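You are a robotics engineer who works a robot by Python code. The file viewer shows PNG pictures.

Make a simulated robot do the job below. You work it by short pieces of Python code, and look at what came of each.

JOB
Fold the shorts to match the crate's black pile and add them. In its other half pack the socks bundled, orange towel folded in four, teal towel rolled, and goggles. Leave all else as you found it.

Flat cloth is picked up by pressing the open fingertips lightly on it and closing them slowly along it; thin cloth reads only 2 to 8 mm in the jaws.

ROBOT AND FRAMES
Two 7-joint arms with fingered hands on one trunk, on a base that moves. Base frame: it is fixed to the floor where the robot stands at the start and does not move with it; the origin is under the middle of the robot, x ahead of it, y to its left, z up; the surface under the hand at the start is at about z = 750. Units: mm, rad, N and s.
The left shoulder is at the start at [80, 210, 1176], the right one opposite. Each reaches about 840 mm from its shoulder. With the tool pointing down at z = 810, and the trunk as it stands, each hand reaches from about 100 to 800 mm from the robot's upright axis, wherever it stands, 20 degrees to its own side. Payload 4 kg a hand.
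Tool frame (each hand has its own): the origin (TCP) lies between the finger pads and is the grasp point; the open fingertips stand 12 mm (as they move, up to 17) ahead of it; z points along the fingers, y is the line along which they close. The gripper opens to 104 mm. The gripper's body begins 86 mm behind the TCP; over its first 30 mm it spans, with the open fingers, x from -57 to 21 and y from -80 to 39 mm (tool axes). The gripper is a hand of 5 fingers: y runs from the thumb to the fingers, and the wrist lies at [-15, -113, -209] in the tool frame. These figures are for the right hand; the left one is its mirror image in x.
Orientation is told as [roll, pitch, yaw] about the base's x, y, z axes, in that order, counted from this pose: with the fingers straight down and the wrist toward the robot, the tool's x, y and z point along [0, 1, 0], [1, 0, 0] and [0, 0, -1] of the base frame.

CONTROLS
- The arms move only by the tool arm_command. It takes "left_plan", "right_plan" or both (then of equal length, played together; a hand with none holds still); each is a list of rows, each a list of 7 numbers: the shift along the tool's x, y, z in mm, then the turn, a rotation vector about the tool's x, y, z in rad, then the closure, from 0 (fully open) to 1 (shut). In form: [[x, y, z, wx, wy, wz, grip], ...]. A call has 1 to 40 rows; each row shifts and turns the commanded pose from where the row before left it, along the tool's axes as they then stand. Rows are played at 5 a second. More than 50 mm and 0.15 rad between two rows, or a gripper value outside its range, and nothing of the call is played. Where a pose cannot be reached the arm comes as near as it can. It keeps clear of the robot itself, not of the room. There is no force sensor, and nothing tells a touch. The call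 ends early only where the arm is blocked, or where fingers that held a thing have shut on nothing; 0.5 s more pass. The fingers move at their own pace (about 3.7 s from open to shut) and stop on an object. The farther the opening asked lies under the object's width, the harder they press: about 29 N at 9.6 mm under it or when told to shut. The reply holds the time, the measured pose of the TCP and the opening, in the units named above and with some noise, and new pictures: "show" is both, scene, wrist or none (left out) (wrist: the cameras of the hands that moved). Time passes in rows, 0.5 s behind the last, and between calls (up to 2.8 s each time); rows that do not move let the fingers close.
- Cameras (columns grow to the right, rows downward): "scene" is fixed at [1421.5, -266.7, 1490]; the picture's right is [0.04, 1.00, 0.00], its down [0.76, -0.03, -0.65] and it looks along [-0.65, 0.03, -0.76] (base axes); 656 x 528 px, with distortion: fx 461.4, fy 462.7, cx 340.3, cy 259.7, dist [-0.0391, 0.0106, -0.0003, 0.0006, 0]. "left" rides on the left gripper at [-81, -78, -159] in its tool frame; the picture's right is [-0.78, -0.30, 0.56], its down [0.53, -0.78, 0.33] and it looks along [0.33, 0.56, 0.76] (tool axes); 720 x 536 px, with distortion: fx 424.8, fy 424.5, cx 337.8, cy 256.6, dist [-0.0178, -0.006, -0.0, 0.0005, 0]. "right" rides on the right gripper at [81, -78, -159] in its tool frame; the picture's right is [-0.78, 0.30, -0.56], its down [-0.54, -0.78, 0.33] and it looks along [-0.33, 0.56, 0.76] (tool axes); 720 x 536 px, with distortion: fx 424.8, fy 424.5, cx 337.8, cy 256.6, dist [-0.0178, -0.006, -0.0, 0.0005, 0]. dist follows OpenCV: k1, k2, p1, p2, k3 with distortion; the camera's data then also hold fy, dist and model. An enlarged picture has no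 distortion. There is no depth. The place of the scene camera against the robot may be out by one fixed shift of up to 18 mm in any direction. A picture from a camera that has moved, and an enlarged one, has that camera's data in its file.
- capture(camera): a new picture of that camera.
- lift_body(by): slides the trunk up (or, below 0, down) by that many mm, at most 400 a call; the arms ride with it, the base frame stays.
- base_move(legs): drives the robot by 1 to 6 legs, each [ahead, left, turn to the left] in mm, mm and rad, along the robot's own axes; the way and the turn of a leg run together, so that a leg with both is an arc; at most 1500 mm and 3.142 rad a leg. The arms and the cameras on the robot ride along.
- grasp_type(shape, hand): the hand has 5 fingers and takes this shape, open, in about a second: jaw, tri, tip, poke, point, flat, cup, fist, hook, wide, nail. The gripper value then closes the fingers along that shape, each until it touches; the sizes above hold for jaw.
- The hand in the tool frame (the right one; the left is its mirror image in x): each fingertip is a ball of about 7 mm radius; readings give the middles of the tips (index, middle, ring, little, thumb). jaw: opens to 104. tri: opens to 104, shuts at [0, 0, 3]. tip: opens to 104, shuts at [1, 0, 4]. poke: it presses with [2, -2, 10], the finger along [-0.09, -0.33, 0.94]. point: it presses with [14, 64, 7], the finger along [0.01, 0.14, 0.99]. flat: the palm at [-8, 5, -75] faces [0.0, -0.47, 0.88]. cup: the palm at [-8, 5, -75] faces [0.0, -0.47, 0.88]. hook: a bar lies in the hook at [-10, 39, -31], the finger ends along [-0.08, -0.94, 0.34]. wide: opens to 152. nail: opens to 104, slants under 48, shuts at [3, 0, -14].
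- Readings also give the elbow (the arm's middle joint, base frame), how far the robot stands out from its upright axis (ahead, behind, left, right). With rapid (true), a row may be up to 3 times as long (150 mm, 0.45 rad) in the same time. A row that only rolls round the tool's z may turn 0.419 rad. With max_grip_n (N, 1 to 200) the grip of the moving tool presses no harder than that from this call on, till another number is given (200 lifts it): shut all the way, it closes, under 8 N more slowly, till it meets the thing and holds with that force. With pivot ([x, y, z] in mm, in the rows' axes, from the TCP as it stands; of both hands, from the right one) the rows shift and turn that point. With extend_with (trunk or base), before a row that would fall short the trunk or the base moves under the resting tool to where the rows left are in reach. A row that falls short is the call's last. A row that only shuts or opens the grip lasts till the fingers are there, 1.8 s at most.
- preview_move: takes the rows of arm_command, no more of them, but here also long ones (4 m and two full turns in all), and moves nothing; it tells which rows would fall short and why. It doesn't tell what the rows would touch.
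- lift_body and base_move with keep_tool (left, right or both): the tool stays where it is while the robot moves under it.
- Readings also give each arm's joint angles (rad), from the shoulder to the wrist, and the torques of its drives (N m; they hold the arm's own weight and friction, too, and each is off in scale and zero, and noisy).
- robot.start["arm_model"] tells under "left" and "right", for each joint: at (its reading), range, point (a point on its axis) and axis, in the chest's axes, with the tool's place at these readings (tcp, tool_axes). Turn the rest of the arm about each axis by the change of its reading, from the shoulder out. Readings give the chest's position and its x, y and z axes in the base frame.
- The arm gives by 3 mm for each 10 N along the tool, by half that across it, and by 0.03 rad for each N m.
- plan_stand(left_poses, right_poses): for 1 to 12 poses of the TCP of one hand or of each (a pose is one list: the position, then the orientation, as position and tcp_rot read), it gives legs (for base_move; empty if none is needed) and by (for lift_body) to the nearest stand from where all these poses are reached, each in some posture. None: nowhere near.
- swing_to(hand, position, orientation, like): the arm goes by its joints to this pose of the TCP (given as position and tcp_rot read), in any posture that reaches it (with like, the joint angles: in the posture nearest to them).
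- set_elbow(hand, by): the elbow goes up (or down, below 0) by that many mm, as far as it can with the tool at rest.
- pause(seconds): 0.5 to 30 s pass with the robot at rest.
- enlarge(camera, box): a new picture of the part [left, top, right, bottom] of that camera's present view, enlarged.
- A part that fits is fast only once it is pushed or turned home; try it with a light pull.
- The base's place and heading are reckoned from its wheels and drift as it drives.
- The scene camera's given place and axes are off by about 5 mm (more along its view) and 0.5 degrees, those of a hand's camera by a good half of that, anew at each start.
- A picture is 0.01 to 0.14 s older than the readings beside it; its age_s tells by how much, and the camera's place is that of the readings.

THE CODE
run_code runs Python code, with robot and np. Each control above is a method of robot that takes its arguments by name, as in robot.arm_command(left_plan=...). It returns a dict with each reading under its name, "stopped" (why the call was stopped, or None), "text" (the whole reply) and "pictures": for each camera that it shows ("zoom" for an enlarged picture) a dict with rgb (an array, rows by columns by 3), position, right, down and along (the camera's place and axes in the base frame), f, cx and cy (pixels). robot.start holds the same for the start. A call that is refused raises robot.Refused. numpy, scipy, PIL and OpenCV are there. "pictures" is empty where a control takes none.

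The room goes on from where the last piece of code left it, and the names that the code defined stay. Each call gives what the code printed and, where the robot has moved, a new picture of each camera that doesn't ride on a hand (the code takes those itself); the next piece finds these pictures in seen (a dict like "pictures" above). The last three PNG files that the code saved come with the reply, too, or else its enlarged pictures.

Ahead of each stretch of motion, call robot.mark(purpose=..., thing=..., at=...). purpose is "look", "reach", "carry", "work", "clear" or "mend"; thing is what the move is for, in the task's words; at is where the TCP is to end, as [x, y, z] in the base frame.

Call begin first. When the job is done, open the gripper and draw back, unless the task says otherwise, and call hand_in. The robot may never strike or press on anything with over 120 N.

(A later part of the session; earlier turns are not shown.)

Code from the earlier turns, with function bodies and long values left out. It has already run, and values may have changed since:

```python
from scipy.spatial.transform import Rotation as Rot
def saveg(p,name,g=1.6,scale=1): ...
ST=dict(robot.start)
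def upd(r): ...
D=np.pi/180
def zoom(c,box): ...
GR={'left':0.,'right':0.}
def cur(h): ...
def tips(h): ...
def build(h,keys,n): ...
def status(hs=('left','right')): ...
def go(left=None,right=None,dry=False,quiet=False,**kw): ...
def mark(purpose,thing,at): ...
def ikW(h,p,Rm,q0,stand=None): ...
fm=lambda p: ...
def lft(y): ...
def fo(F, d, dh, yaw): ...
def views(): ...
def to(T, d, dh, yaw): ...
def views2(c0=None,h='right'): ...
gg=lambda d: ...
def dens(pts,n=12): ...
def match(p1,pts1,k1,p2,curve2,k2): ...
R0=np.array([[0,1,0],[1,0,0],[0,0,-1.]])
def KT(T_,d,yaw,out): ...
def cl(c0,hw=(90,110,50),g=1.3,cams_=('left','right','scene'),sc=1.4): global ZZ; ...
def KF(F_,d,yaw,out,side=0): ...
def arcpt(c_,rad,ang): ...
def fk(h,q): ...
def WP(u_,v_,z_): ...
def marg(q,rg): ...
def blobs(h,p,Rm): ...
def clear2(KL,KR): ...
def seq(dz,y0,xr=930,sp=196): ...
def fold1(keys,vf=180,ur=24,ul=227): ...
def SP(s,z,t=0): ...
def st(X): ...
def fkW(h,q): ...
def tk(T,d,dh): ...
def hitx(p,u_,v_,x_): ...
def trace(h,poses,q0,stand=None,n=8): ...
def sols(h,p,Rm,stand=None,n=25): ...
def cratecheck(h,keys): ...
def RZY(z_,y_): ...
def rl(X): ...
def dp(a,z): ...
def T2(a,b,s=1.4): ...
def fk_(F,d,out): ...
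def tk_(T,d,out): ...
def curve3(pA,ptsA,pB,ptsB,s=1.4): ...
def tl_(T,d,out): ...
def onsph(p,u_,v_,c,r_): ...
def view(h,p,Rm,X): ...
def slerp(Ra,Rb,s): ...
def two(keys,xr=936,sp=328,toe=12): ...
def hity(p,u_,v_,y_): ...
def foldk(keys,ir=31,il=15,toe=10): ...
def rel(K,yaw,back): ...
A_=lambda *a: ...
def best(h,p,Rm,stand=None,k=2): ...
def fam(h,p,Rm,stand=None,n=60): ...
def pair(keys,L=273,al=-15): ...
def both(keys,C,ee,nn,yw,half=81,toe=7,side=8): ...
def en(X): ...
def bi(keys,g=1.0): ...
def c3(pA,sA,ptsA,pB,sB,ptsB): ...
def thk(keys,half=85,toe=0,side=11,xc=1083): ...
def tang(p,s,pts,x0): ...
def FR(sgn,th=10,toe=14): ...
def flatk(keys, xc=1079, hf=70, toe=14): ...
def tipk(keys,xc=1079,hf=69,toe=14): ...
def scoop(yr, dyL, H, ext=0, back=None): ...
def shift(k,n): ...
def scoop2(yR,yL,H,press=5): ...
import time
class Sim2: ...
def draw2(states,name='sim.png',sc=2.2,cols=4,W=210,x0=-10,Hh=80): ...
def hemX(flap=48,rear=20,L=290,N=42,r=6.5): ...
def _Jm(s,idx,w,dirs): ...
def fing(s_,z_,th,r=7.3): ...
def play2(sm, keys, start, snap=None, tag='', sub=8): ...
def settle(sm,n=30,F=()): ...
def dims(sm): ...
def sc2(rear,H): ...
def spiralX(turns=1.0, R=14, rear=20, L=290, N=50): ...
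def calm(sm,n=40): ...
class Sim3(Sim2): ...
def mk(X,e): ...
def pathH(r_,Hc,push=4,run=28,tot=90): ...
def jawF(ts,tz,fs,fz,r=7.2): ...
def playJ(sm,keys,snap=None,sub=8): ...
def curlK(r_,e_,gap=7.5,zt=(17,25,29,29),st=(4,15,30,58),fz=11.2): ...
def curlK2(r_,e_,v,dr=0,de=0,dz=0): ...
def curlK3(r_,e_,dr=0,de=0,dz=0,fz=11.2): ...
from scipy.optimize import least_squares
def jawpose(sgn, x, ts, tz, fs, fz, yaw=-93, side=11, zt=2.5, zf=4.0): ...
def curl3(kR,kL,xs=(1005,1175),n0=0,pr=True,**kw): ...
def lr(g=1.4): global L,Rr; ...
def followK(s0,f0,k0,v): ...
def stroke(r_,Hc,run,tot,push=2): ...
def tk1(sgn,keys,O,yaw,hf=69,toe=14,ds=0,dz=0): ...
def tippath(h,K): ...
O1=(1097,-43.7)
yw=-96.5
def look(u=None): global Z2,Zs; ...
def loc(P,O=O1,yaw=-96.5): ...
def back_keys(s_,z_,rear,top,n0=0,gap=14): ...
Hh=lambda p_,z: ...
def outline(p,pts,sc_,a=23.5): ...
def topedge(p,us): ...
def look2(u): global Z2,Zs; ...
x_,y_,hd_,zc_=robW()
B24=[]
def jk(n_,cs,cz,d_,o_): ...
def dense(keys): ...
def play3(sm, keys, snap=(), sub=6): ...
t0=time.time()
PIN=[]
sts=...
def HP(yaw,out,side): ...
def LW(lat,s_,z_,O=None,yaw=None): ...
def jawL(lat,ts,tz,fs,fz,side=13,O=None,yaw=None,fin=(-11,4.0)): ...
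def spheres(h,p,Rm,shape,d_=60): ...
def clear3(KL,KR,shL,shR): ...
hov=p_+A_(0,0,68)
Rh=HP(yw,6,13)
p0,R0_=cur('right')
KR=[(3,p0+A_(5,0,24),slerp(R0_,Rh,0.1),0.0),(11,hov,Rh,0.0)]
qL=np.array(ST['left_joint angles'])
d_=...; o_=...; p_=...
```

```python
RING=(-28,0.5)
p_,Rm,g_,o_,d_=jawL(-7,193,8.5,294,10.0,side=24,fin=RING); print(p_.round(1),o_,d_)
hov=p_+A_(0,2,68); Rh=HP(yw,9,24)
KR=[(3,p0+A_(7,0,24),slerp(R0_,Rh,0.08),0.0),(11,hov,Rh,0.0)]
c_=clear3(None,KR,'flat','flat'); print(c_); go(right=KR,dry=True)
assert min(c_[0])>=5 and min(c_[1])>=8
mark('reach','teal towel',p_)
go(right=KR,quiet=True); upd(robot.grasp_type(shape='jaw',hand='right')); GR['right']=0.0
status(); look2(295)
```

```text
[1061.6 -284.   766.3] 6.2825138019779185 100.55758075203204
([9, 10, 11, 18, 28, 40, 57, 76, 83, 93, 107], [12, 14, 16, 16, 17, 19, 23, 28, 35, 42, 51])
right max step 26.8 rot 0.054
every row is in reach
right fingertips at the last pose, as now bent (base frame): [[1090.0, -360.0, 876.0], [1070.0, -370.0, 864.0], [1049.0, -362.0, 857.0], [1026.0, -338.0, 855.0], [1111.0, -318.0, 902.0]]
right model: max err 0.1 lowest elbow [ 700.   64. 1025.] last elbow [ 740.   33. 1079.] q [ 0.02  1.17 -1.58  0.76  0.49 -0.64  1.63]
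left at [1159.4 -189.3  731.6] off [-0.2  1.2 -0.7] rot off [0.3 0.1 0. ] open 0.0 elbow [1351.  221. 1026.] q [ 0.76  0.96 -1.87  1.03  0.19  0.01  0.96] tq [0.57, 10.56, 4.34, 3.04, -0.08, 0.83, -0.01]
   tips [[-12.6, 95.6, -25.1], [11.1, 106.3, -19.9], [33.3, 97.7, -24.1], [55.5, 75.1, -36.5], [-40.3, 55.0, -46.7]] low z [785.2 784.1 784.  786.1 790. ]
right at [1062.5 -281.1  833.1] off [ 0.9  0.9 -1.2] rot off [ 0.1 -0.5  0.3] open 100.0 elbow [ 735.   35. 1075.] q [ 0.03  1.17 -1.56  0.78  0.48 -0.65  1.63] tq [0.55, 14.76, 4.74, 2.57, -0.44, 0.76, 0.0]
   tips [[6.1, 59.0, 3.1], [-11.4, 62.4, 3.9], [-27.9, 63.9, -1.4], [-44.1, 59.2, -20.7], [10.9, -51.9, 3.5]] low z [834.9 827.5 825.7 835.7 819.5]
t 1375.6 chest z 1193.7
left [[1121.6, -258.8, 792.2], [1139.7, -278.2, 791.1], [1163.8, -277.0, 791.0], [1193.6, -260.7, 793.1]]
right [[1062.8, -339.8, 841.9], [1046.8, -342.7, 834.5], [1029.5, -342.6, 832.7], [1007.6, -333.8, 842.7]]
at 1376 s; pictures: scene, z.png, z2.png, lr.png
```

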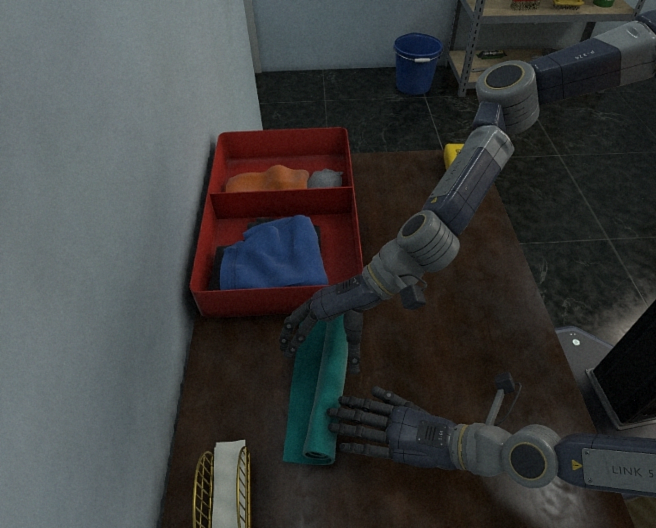

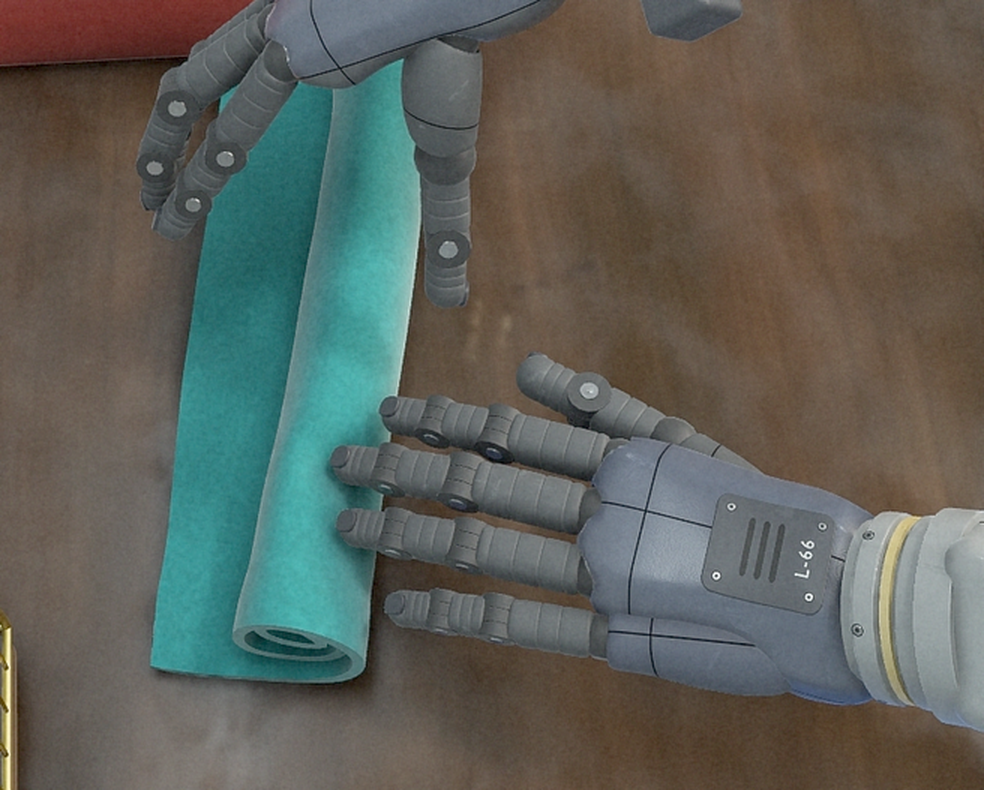

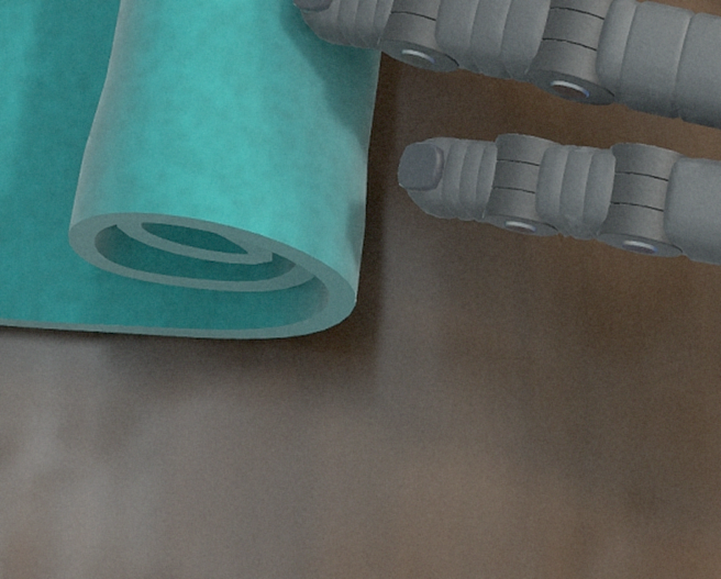

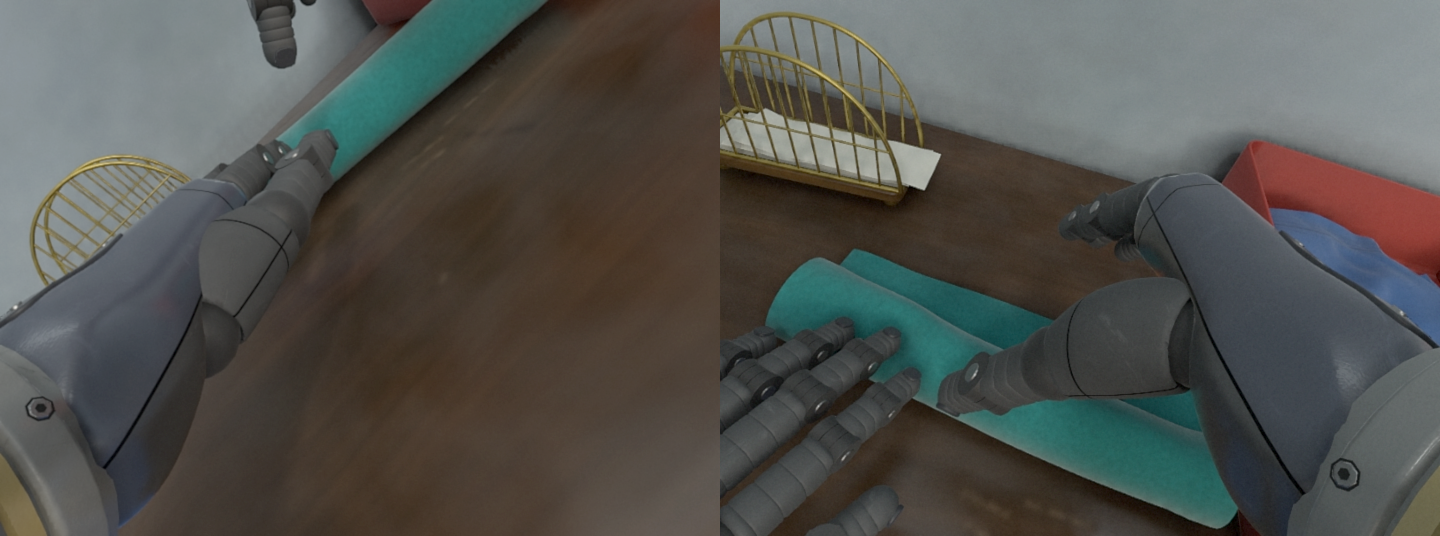

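```python
Zs=zoom('scene',[270,300,460,490]); saveg(Zs,'z.png',1.4,1.5)
for p_ in [(420,200),(411,290),(399,385),(375,560),(366,660)]: print('rear',loc(Hh(p_,770)),Hh(p_,770).round())
for p_ in [(333,100),(317,210),(292,350),(255,520),(233,632)]: print('front',loc(Hh(p_,771)),Hh(p_,771).round())
for p_ in [(220,100),(201,250),(184,350),(168,500),(151,665)]: print('far',loc(Hh(p_,754)),Hh(p_,754).round())
```

```text
rear [-55.7 208.1] [1018. -244.  770.]
rear [-14.3 209.4] [1059. -250.  770.]
rear [ 26.6 211.5] [1100. -257.  770.]
rear [ 95.1 215.9] [1167. -269.  770.]
rear [130.6 216.4] [1202. -274.  770.]
front [-101.7  248.9] [ 968. -280.  771.]
front [-47.5 250.8] [1021. -288.  771.]
front [ 15.4 254.8] [1083. -299.  771.]
front [ 83.8 261.7] [1151. -313.  771.]
front [124.6 264.9] [1191. -321.  771.]
far [-109.   300.8] [ 955. -330.  754.]
far [-34.7 299.3] [1029. -337.  754.]
far [ 10.5 300.2] [1073. -343.  754.]
far [ 72.1 297.8] [1135. -348.  754.]
far [132.9 295.1] [1196. -352.  754.]
at 1376 s; pictures: z.png
```

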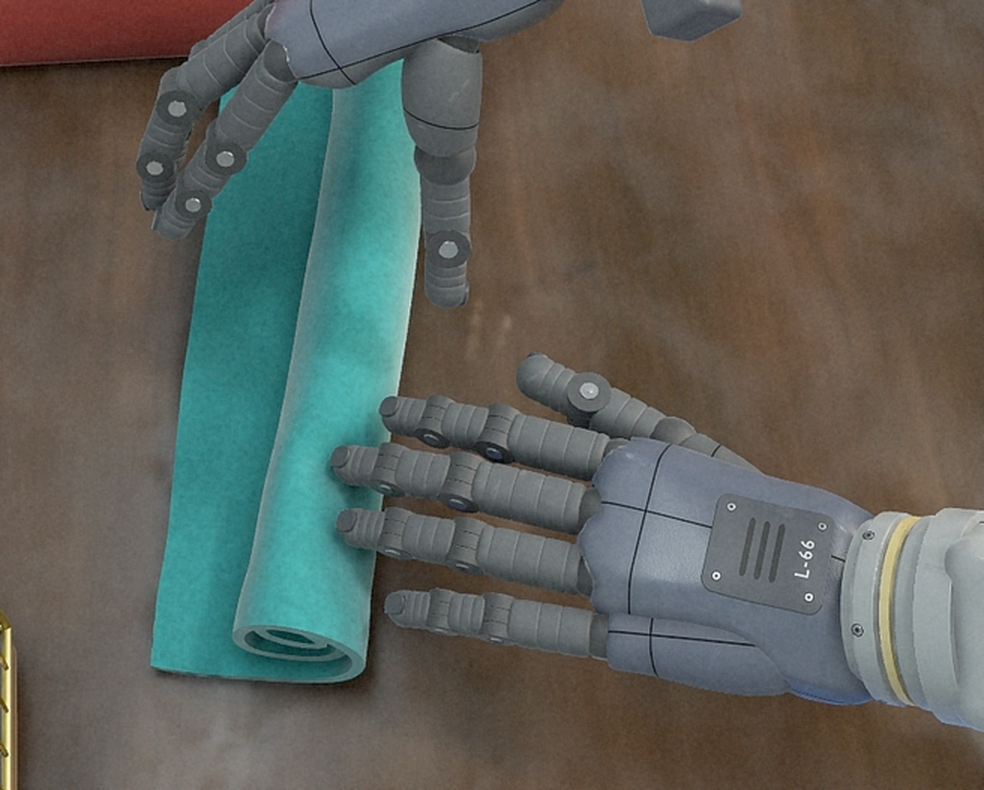

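```python
p_,Rm,g_,o_,d_=jawL(-7,195,11.5,295,14.0,side=24,fin=RING); print(p_.round(1),o_,d_)
KR=[(4,p_+A_(0,0,30),Rm,g_),(8,p_,Rm,g_)]
c_=clear3(None,KR,'flat','jaw'); print(c_); go(right=KR,dry=True)
assert min(c_[0])>=3 and min(c_[1])>=8
go(right=KR); print([ (loc(t_).tolist(),round(t_[2]-750,1)) for t_ in tips('right')]); look2(295)
```

```text
[1061.4 -285.4  769.8] 6.917115177981642 99.5732245470675
([30, 30, 31, 30, 28, 28, 28, 30], [54, 50, 47, 46, 43, 40, 37, 36])
right max step 9.1 rot 0.009
every row is in reach
right fingertips at the last pose, as now bent (base frame): [[1099.0, -331.0, 776.0], [1084.0, -335.0, 769.0], [1066.0, -335.0, 766.0], [1044.0, -327.0, 777.0], [1112.0, -222.0, 764.0]]
right model: max err 0.2 lowest elbow [ 774.   47. 1056.] last elbow [ 774.   47. 1056.] q [-0.11  1.09 -1.55  0.48  0.54 -0.47  1.58]
right at [1063.1 -284.5  768.7] off [ 1.7  0.9 -1.1] rot off [ 0.2 -0.3  0.3] open 83.6 elbow [ 769.   48. 1055.] q [-0.1   1.09 -1.56  0.5   0.53 -0.48  1.59] tq [0.48, 15.12, 2.86, 2.46, -0.37, 0.66, 0.03]
   tips [[5.4, 50.0, 3.9], [-11.3, 50.0, 4.3], [-26.8, 50.5, 0.6], [-41.6, 47.1, -13.8], [0.1, -50.7, 3.3]] low z [766.2 759.  756.1 762.7 752.8]
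t 1377.7 chest z 1192.8
[([0.3, 292.9], np.float64(23.2)), ([-14.8, 293.8], np.float64(16.0)), ([-30.4, 294.7], np.float64(13.1)), ([-49.9, 290.6], np.float64(19.7)), ([-5.2, 193.1], np.float64(9.8))]
left [[1121.7, -258.8, 792.2], [1139.8, -278.2, 791.1], [1163.9, -277.0, 791.0], [1193.7, -260.7, 793.1]]
right [[1064.1, -334.7, 773.2], [1049.1, -333.9, 766.0], [1033.4, -333.1, 763.1], [1014.6, -326.8, 769.7]]
at 1378 s; pictures: scene, z.png, z2.png, lr.png
```

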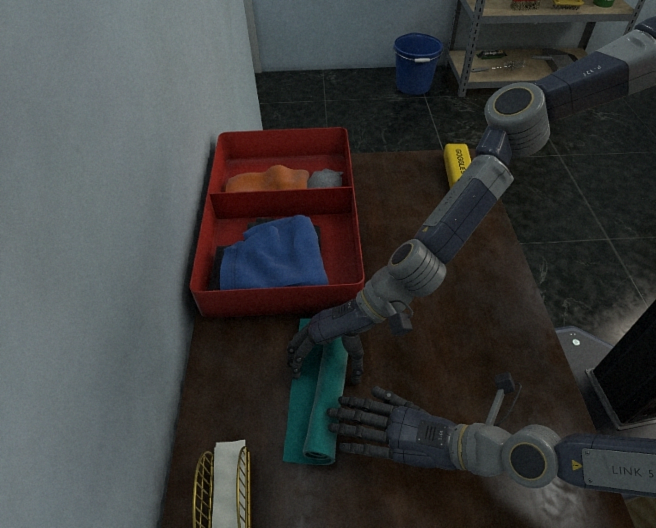

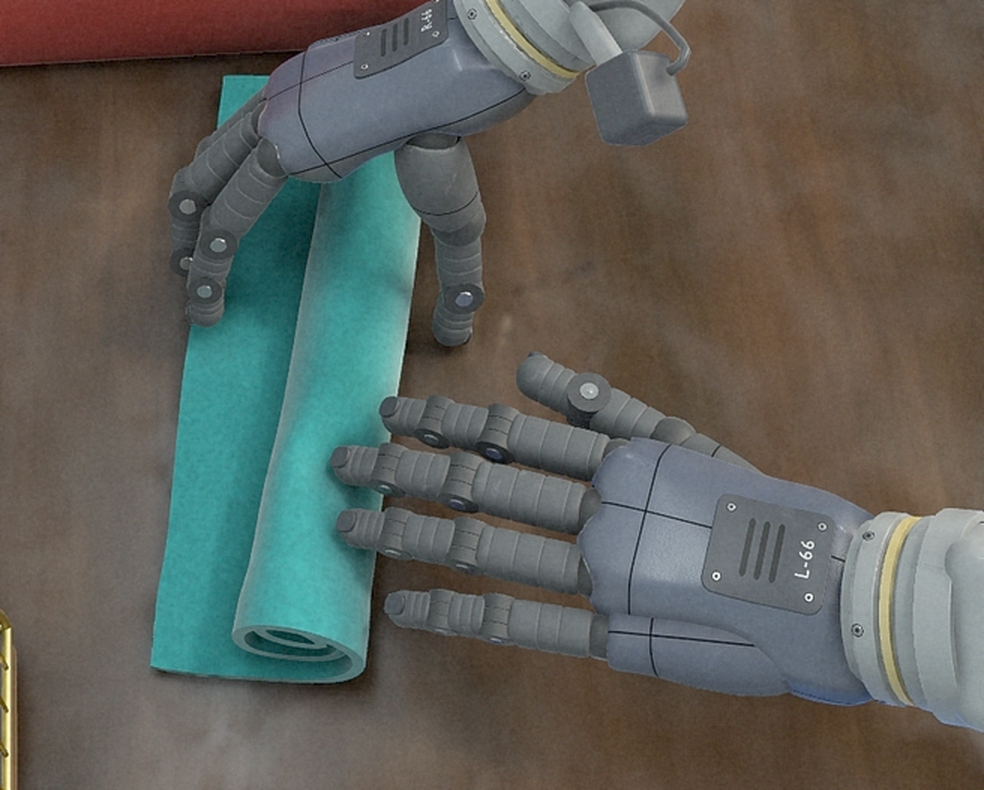

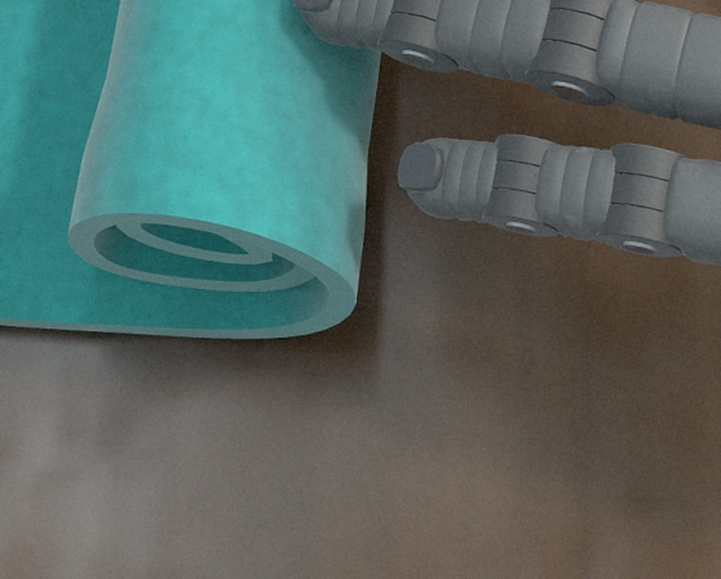

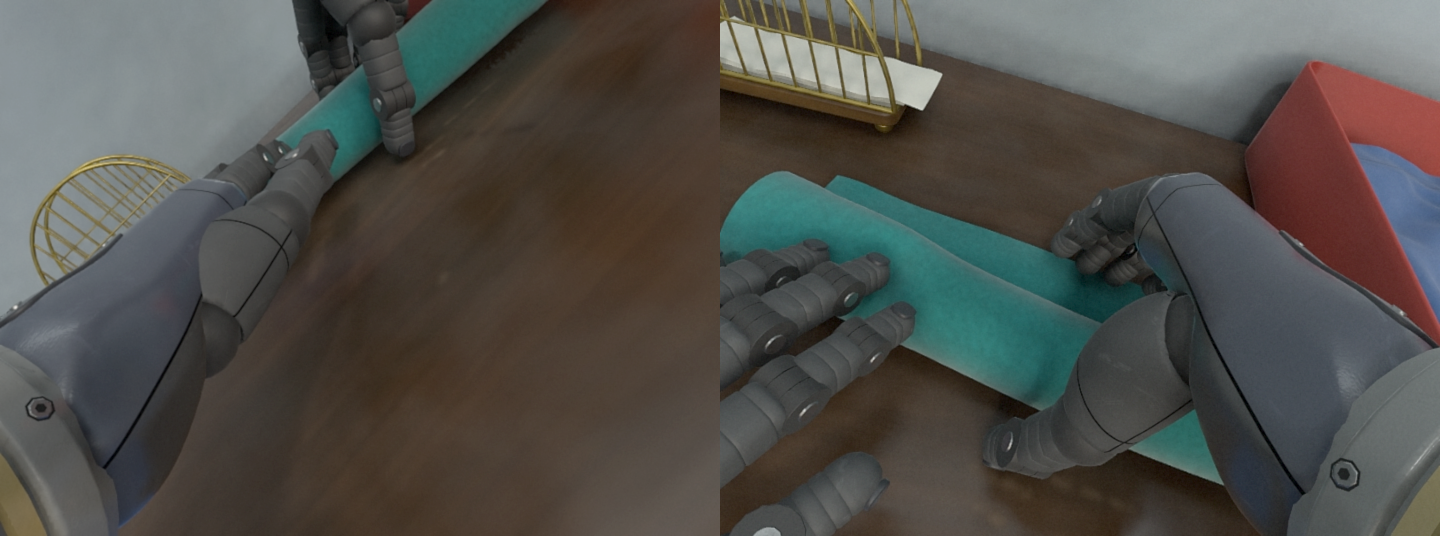

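```python
mark('reach','teal towel',cur('right')[0])
r=upd(robot.lift_body(by=-110,keep_tool='both')); print(r['stopped']); status()
print([ (loc(t_).tolist(),round(t_[2]-750,1)) for t_ in tips('right')]); look2(295)
```

```text
None
left at [1159.7 -190.   732.1] off [ 0.1  0.6 -0.2] rot off [0.3 0.1 0. ] open 0.0 elbow [1391.  209. 1008.] q [ 0.82  1.29 -1.98  1.35  0.36 -0.15  1.09] tq [0.12, 10.52, 5.54, 1.5, -0.38, 0.75, -0.02]
   tips [[-12.6, 95.6, -25.1], [11.1, 106.3, -19.9], [33.3, 97.7, -24.1], [55.5, 75.1, -36.5], [-40.3, 55.0, -46.7]] low z [785.7 784.6 784.5 786.6 790.5]
right at [1062.9 -284.   769.7] off [ 1.5  1.4 -0.1] rot off [ 0.2 -0.3  0.2] open 84.9 elbow [728.  25. 992.] q [ 0.06  1.26 -1.55  0.84  0.64 -0.74  1.52] tq [-0.01, 14.57, 4.97, 1.49, -0.45, 1.04, -0.01]
   tips [[5.4, 50.0, 3.9], [-11.3, 50.0, 4.3], [-26.8, 50.5, 0.6], [-41.6, 47.1, -13.8], [0.1, -50.7, 3.3]] low z [767.2 760.  757.1 763.7 753.8]
t 1379.9 chest z 1082.4
[([-0.0, 292.4], np.float64(24.2)), ([-15.1, 293.3], np.float64(17.0)), ([-30.7, 294.2], np.float64(14.1)), ([-50.1, 290.1], np.float64(20.7)), ([-5.4, 192.6], np.float64(10.8))]
left [[1121.9, -259.4, 792.7], [1139.9, -278.8, 791.6], [1164.1, -277.6, 791.5], [1193.9, -261.3, 793.6]]
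right [[1063.9, -334.2, 774.2], [1048.8, -333.4, 767.0], [1033.2, -332.5, 764.1], [1014.3, -326.2, 770.7]]
at 1380 s; pictures: scene, z.png, z2.png, lr.png
```

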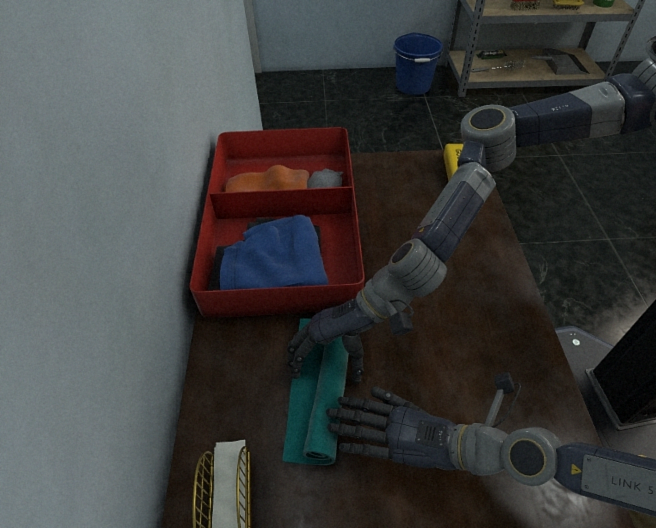

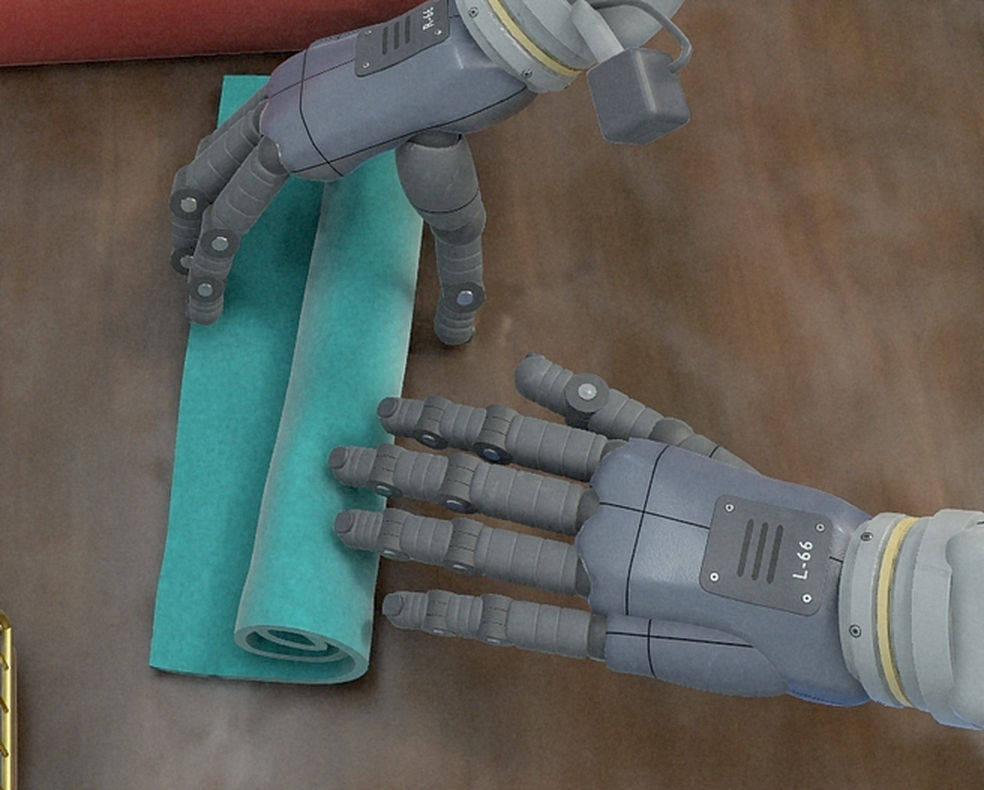

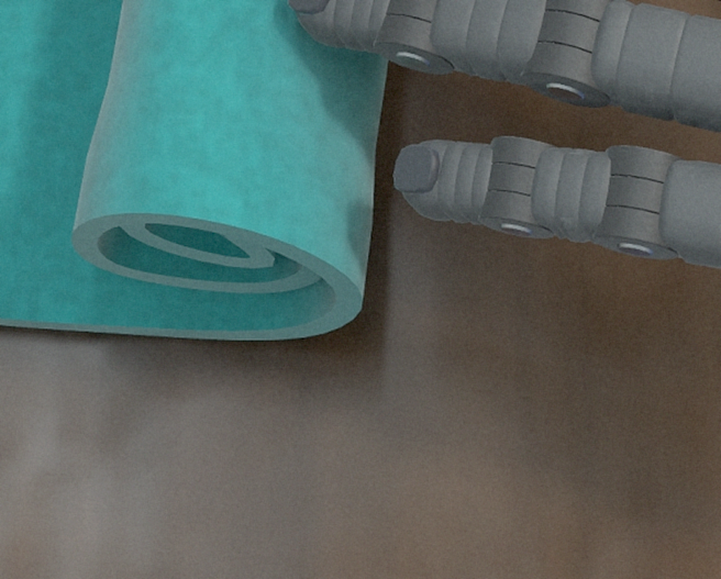

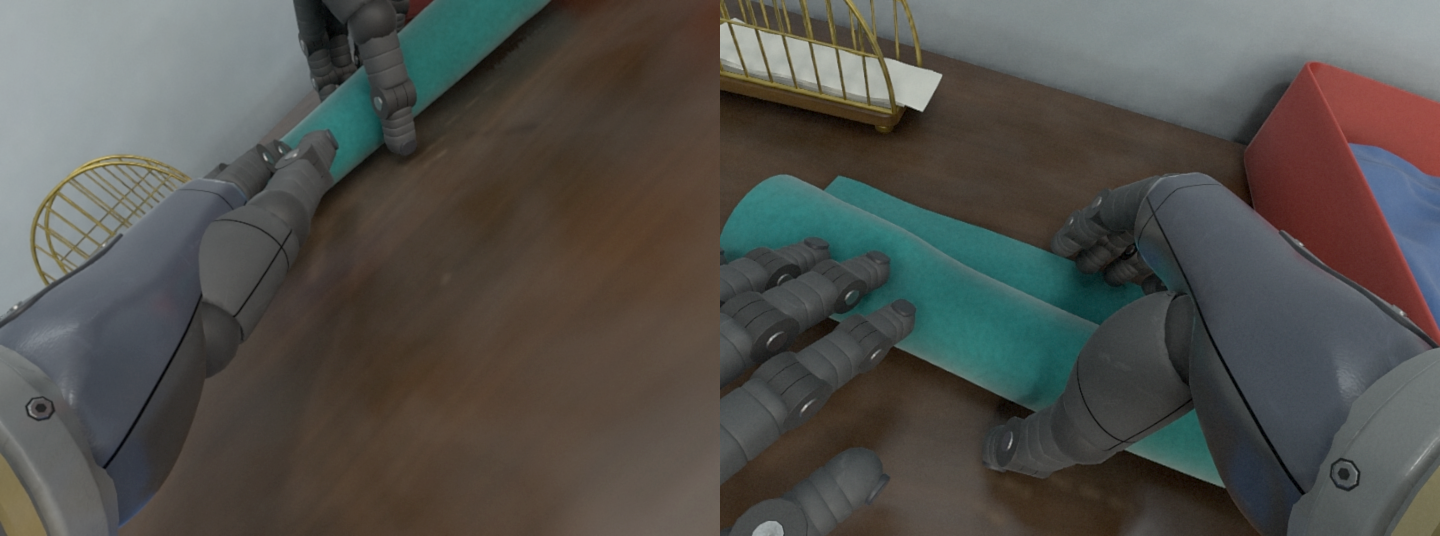

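```python
def jawK(keys,lat=-7,fin=RING,pr=True,**kw):
    K=[]
    for n_,ts,tz,fs,fz,sd in keys:
        p_,Rm,g_,o_,d_=jawL(lat,ts,tz,fs,fz,side=sd,fin=fin,**kw); K.append((n_,p_,Rm,g_))
        if pr: print(n_,p_.round(1),'out %.1f d %.1f'%(o_,d_))
    return K
KR=jawK([(3,195,9.8,294.5,9.6,17),(6,203,10.5,295,9.6,17),(10,215,15,295.5,9.6,17),(14,227,18,296,9.6,17)])
KL=[(4,None,None,None)]+tk1(-1,[(8,250,42,4),(11,268,42,3.5),(14,282,41.5,3)],O1,yw,ds=1.0,dz=0.0)
c_=clear3(KL,KR,'flat','jaw'); print(c_); go(left=KL,right=KR,dry=True)
assert min(c_[0])>=2 and min(c_[1])>=8
mark('work','teal towel',KR[-1][1])
go(left=KL,right=KR,max_grip_n=14); print([ (loc(t_).tolist(),round(t_[2]-750,1)) for t_ in tips('right')]); look2(280)
```

```text
3 [1061.7 -285.7  765.2] out 3.5 d 99.3
6 [1061.2 -289.9  765.6] out 3.3 d 91.8
10 [1060.4 -296.4  767.8] out 0.6 d 80.4
14 [1059.7 -302.8  769.3] out -1.8 d 69.2
([29, 28, 27, 27, 27, 26, 25, 24, 24, 23, 22, 22, 22, 22], [39, 42, 46, 46, 45, 45, 45, 45, 45, 45, 44, 44, 44, 44])
left max step 7.6 rot 0.004
right max step 2.2 rot 0.045
every row is in reach
left fingertips at the last pose, as now bent (base frame): [[1150.0, -300.0, 792.0], [1168.0, -318.0, 792.0], [1192.0, -317.0, 792.0], [1221.0, -300.0, 792.0], [1138.0, -248.0, 796.0]]
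right fingertips at the last pose, as now bent (base frame): [[1099.0, -340.0, 765.0], [1083.0, -339.0, 760.0], [1067.0, -338.0, 759.0], [1048.0, -334.0, 768.0], [1101.0, -239.0, 768.0]]
left model: max err 0.1 lowest elbow [1381.  191. 1003.] last elbow [1361.  166. 1004.] q [ 0.64  1.28 -1.96  1.09  0.39 -0.04  1.11]
right model: max err 0.2 lowest elbow [741.  23. 996.] last elbow [ 788.   24. 1011.] q [-0.14  1.33 -1.44  0.45  0.98 -0.83  1.1 ]
left at [1153.  -245.3  729. ] off [-0.2  1.  -0.2] rot off [ 0.4  0.1 -0.2] open 0.0 elbow [1361.  168. 1007.] q [ 0.64  1.29 -1.96  1.1   0.41 -0.04  1.11] tq [0.81, 12.41, 5.06, 1.31, -0.14, 0.52, -0.03]
   tips [[-12.6, 95.6, -25.1], [11.1, 106.3, -19.9], [33.3, 97.7, -24.1], [55.5, 75.1, -36.5], [-40.3, 55.0, -46.7]] low z [785.1 784.5 784.3 785.7 788.2]
right at [1061.9 -301.7  768.9] off [ 2.2  1.1 -0.4] rot off [ 0.1 -0.2  0.3] open 55.4 elbow [ 784.   25. 1009.] q [-0.13  1.33 -1.42  0.47  0.96 -0.83  1.11] tq [0.19, 15.02, 2.72, 1.81, -0.12, 0.65, 0.01]
   tips [[6.4, 35.1, 4.7], [-10.3, 34.6, 4.6], [-27.5, 35.3, -0.7], [-42.6, 36.3, -12.2], [0.6, -36.2, 3.4]] low z [758.1 753.3 753.3 759.8 760. ]
t 1383.1 chest z 1082.5
[([2.1, 295.2], np.float64(15.1)), ([-13.9, 294.7], np.float64(10.3)), ([-31.9, 295.5], np.float64(10.3)), ([-49.7, 296.8], np.float64(16.8)), ([-4.3, 224.0], np.float64(17.0))]
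left [[1115.3, -312.5, 792.1], [1133.2, -332.0, 791.5], [1157.4, -330.9, 791.3], [1187.2, -314.7, 792.7]]
right [[1065.6, -337.3, 765.1], [1049.8, -334.9, 760.3], [1031.8, -333.7, 760.3], [1014.0, -333.0, 766.8]]
at 1383 s; pictures: scene, z.png, z2.png, lr.png
```

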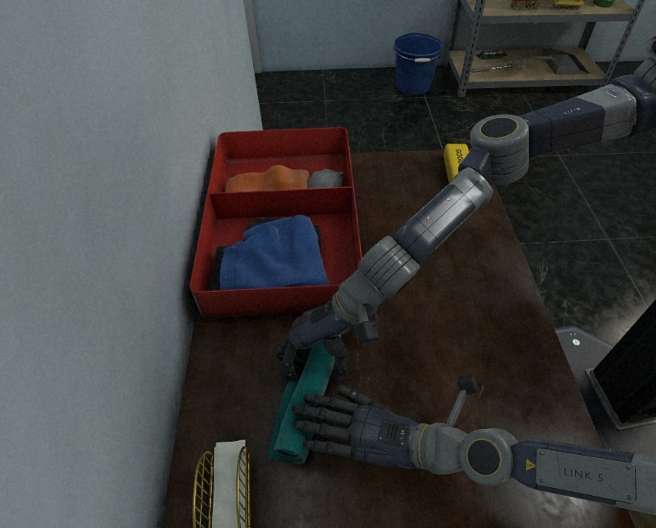

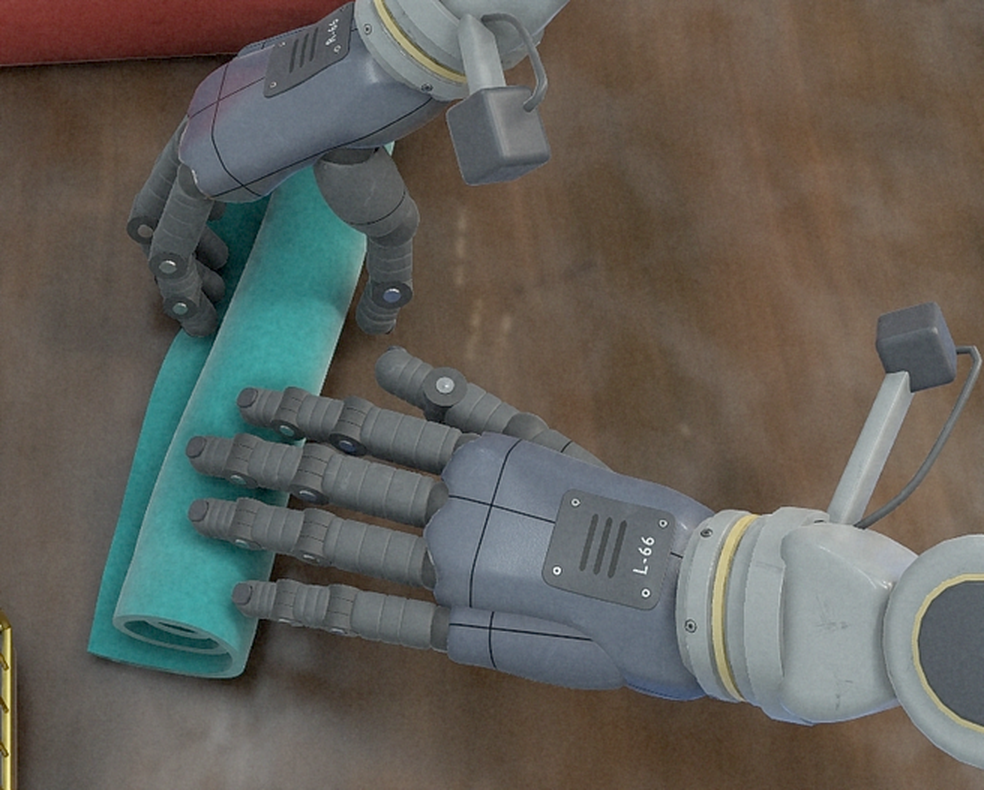

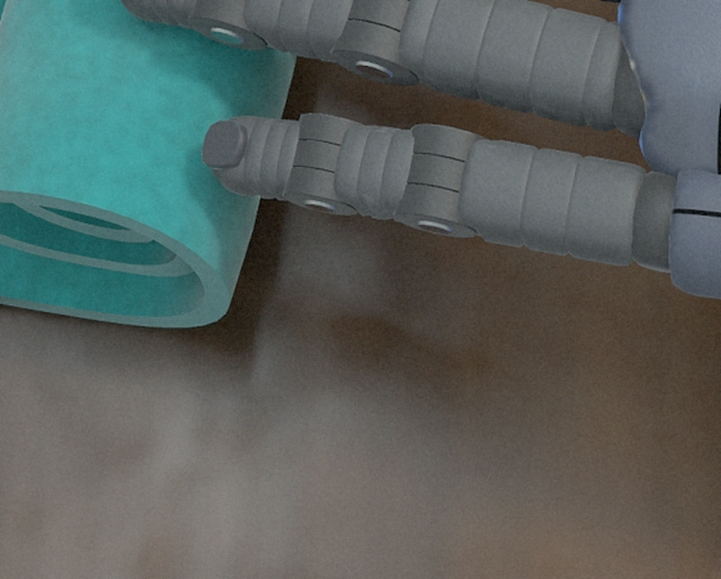

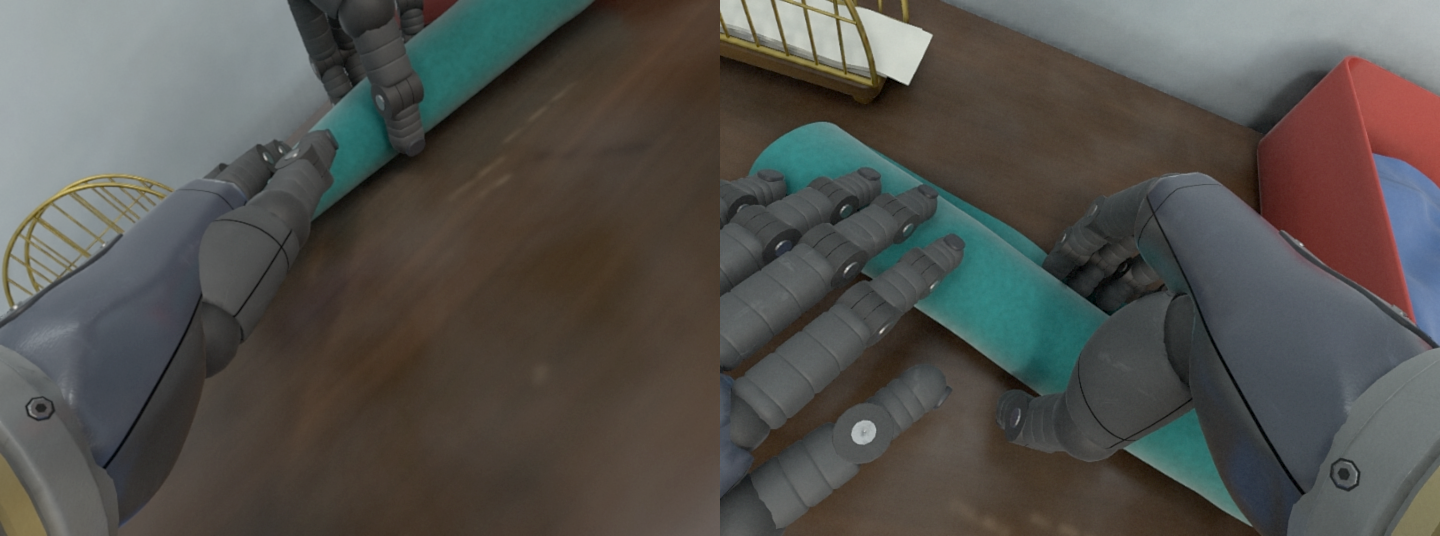

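```python
for p_ in [(394,148),(364,255),(335,345),(321,392),(283,505),(244,668)]: print('rear',loc(Hh(p_,769)),Hh(p_,769).round())
for p_ in [(268,203),(232,300),(185,410),(145,520),(112,622)]: print('front',loc(Hh(p_,771)),Hh(p_,771).round())
for p_ in [(180,332),(147,410),(118,520),(88,651)]: print('far',loc(Hh(p_,754)),Hh(p_,754).round())
Z2=zoom('scene',[255,430,325,480]); saveg(Z2,'z2.png',1.4,1.3)
Z3=zoom('left',[380,0,640,200]); saveg(Z3,'z3.png',1.4,1.2)
```

```text
rear [-80.6 220.8] [ 992. -254.  769.]
rear [-29.1 229.7] [1042. -269.  769.]
rear [ 11.2 238.1] [1081. -282.  769.]
rear [ 31.1 241.9] [1101. -288.  769.]
rear [ 76.7 252. ] [1145. -303.  769.]
rear [136.1 259.7] [1203. -317.  769.]
front [-49.4 271.6] [1017. -308.  771.]
front [ -4.4 281.3] [1061. -323.  771.]
front [ 42.9 293.8] [1106. -340.  771.]
front [ 86.6 302.8] [1149. -354.  771.]
front [124.1 309. ] [1185. -365.  771.]
far [  2.8 302.9] [1065. -345.  754.]
far [ 36.7 311.4] [1098. -357.  754.]
far [ 81.1 315.8] [1142. -367.  754.]
far [129.7 318.9] [1190. -375.  754.]
at 1383 s; pictures: z2.png, z3.png
```

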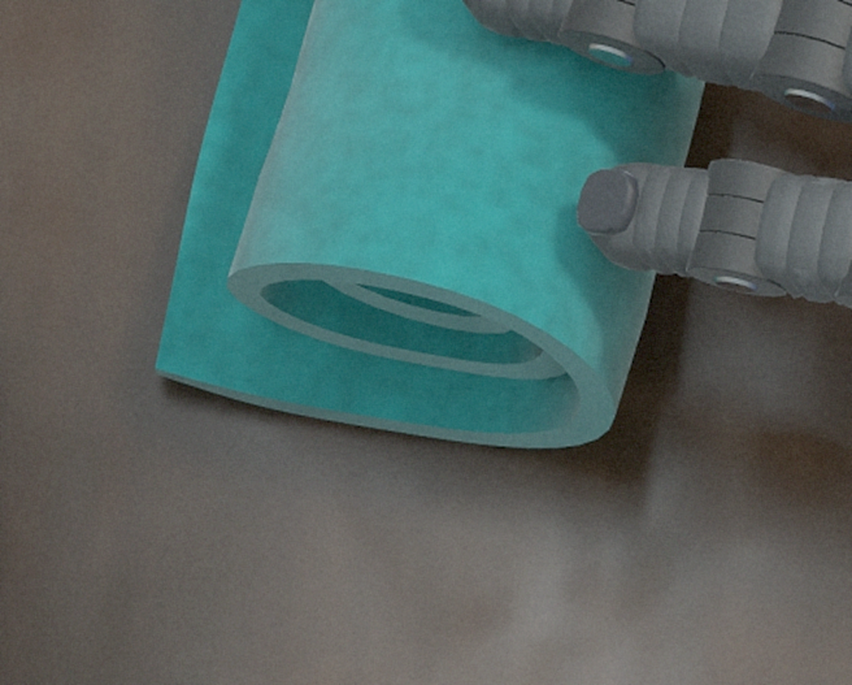

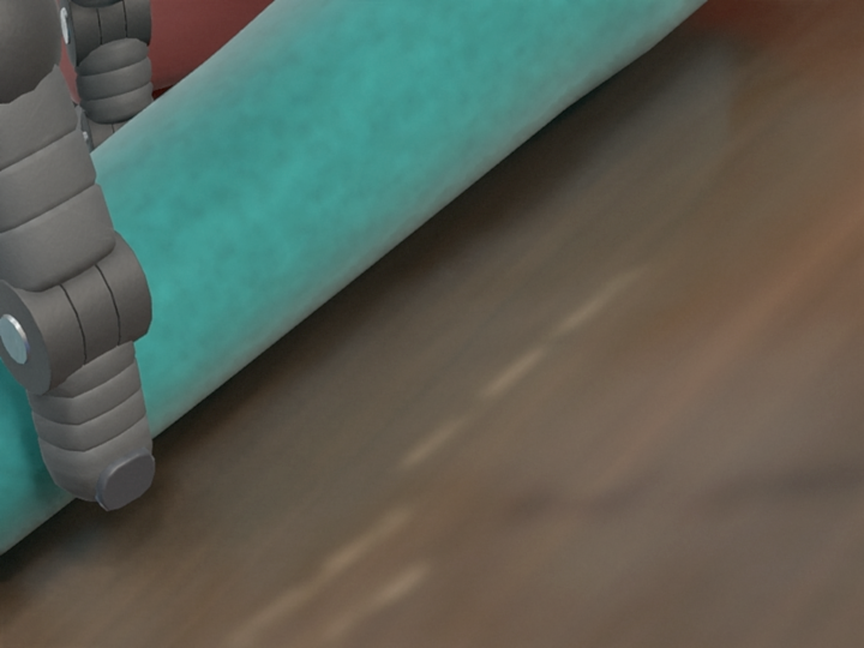

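```python
K1=jawK([(3,232,12,296,9.6,17)])
dv=LW(26,-128,0)-LW(0,0,0); print(dv.round(1))
KR=K1+[(6,K1[0][1],K1[0][2],K1[0][3]),(19,K1[0][1]+dv,K1[0][2],K1[0][3])]
KL=[(2,None,None,None)]+tk1(-1,[(6,280,66,5)],O1,yw,hf=72)+tk1(-1,[(19,180,74,10)],O1,yw,hf=69+26+22)
c_=clear3(KL,KR,'flat','jaw'); print(c_); go(left=KL,right=KR,dry=True)
assert min(c_[0])>=2 and min(c_[1])>=8
mark('work','teal towel',KR[-1][1])
go(left=KL,right=KR); print([ (loc(t_).tolist(),round(t_[2]-750,1)) for t_ in tips('right')])
def look3(u):
    global Zs,Z2
    Zs=zoom('scene',[320,300,510,490]); saveg(Zs,'z.png',1.4,1.5)
    Z2=zoom('scene',[u,437,u+80,492]); saveg(Z2,'z2.png',1.4,1.1); lr()
look3(335)
```

```text
3 [1059.5 -304.8  766.3] out 3.5 d 63.7
[ 40.3 124.2   0. ]
([22, 22, 21, 20, 20, 22, 24, 25, 27, 28, 30, 32, 33, 35, 37, 39, 42, 45, 48], [44, 44, 44, 44, 44, 44, 44, 45, 46, 48, 50, 53, 56, 60, 64, 68, 73, 81, 89])
left max step 14.0 rot 0.009
right max step 17.7 rot 0.030
every row is in reach
left fingertips at the last pose, as now bent (base frame): [[1207.0, -202.0, 827.0], [1225.0, -220.0, 824.0], [1249.0, -219.0, 825.0], [1278.0, -201.0, 828.0], [1195.0, -151.0, 836.0]]
right fingertips at the last pose, as now bent (base frame): [[1136.0, -202.0, 767.0], [1120.0, -200.0, 762.0], [1103.0, -200.0, 761.0], [1084.0, -200.0, 768.0], [1135.0, -131.0, 762.0]]
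left model: max err 0.3 lowest elbow [1360.  166. 1004.] last elbow [1416.  231. 1102.] q [ 0.93  1.6  -2.16  1.52  0.53 -0.04  1.19]
right model: max err 0.3 lowest elbow [750.  24. 996.] last elbow [750.  24. 996.] q [-0.01  1.27 -1.6   1.1   0.59 -1.09  1.71]
left at [1213.4 -142.1  772.8] off [ 0.1  0.5 -0.1] rot off [ 0.   0.1 -0.3] open 0.0 elbow [1415.  234. 1104.] q [ 0.94  1.6  -2.16  1.52  0.54 -0.04  1.18] tq [-0.05, 11.6, 5.35, 0.27, -0.03, 0.66, 0.04]
   tips [[-12.6, 95.6, -25.1], [11.1, 106.3, -19.9], [33.3, 97.7, -24.1], [55.5, 75.1, -36.5], [-40.3, 55.0, -46.7]] low z [820.2 817.5 817.8 821.5 829.1]
right at [1100.5 -178.4  766.9] off [0.7 2.1 0.6] rot off [ 0.4 -0.1  0.4] open 25.0 elbow [747.  23. 999.] q [-0.01  1.29 -1.61  1.12  0.6  -1.09  1.72] tq [0.06, 12.69, 5.62, 1.68, -0.2, 0.49, -0.04]
   tips [[5.9, 21.4, 3.6], [-11.3, 20.9, 4.4], [-27.5, 16.5, 0.3], [-42.9, 16.8, -11.7], [2.2, -20.3, 2.9]] low z [759.3 753.5 752.4 759.4 756.7]
t 1387.5 chest z 1082.6
[([25.5, 154.9], np.float64(16.3)), ([9.3, 154.8], np.float64(10.5)), ([-7.4, 150.6], np.float64(9.4)), ([-25.6, 150.6], np.float64(16.4)), ([21.6, 113.3], np.float64(13.7))]
at 1388 s; pictures: scene, z.png, z2.png, lr.png
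```

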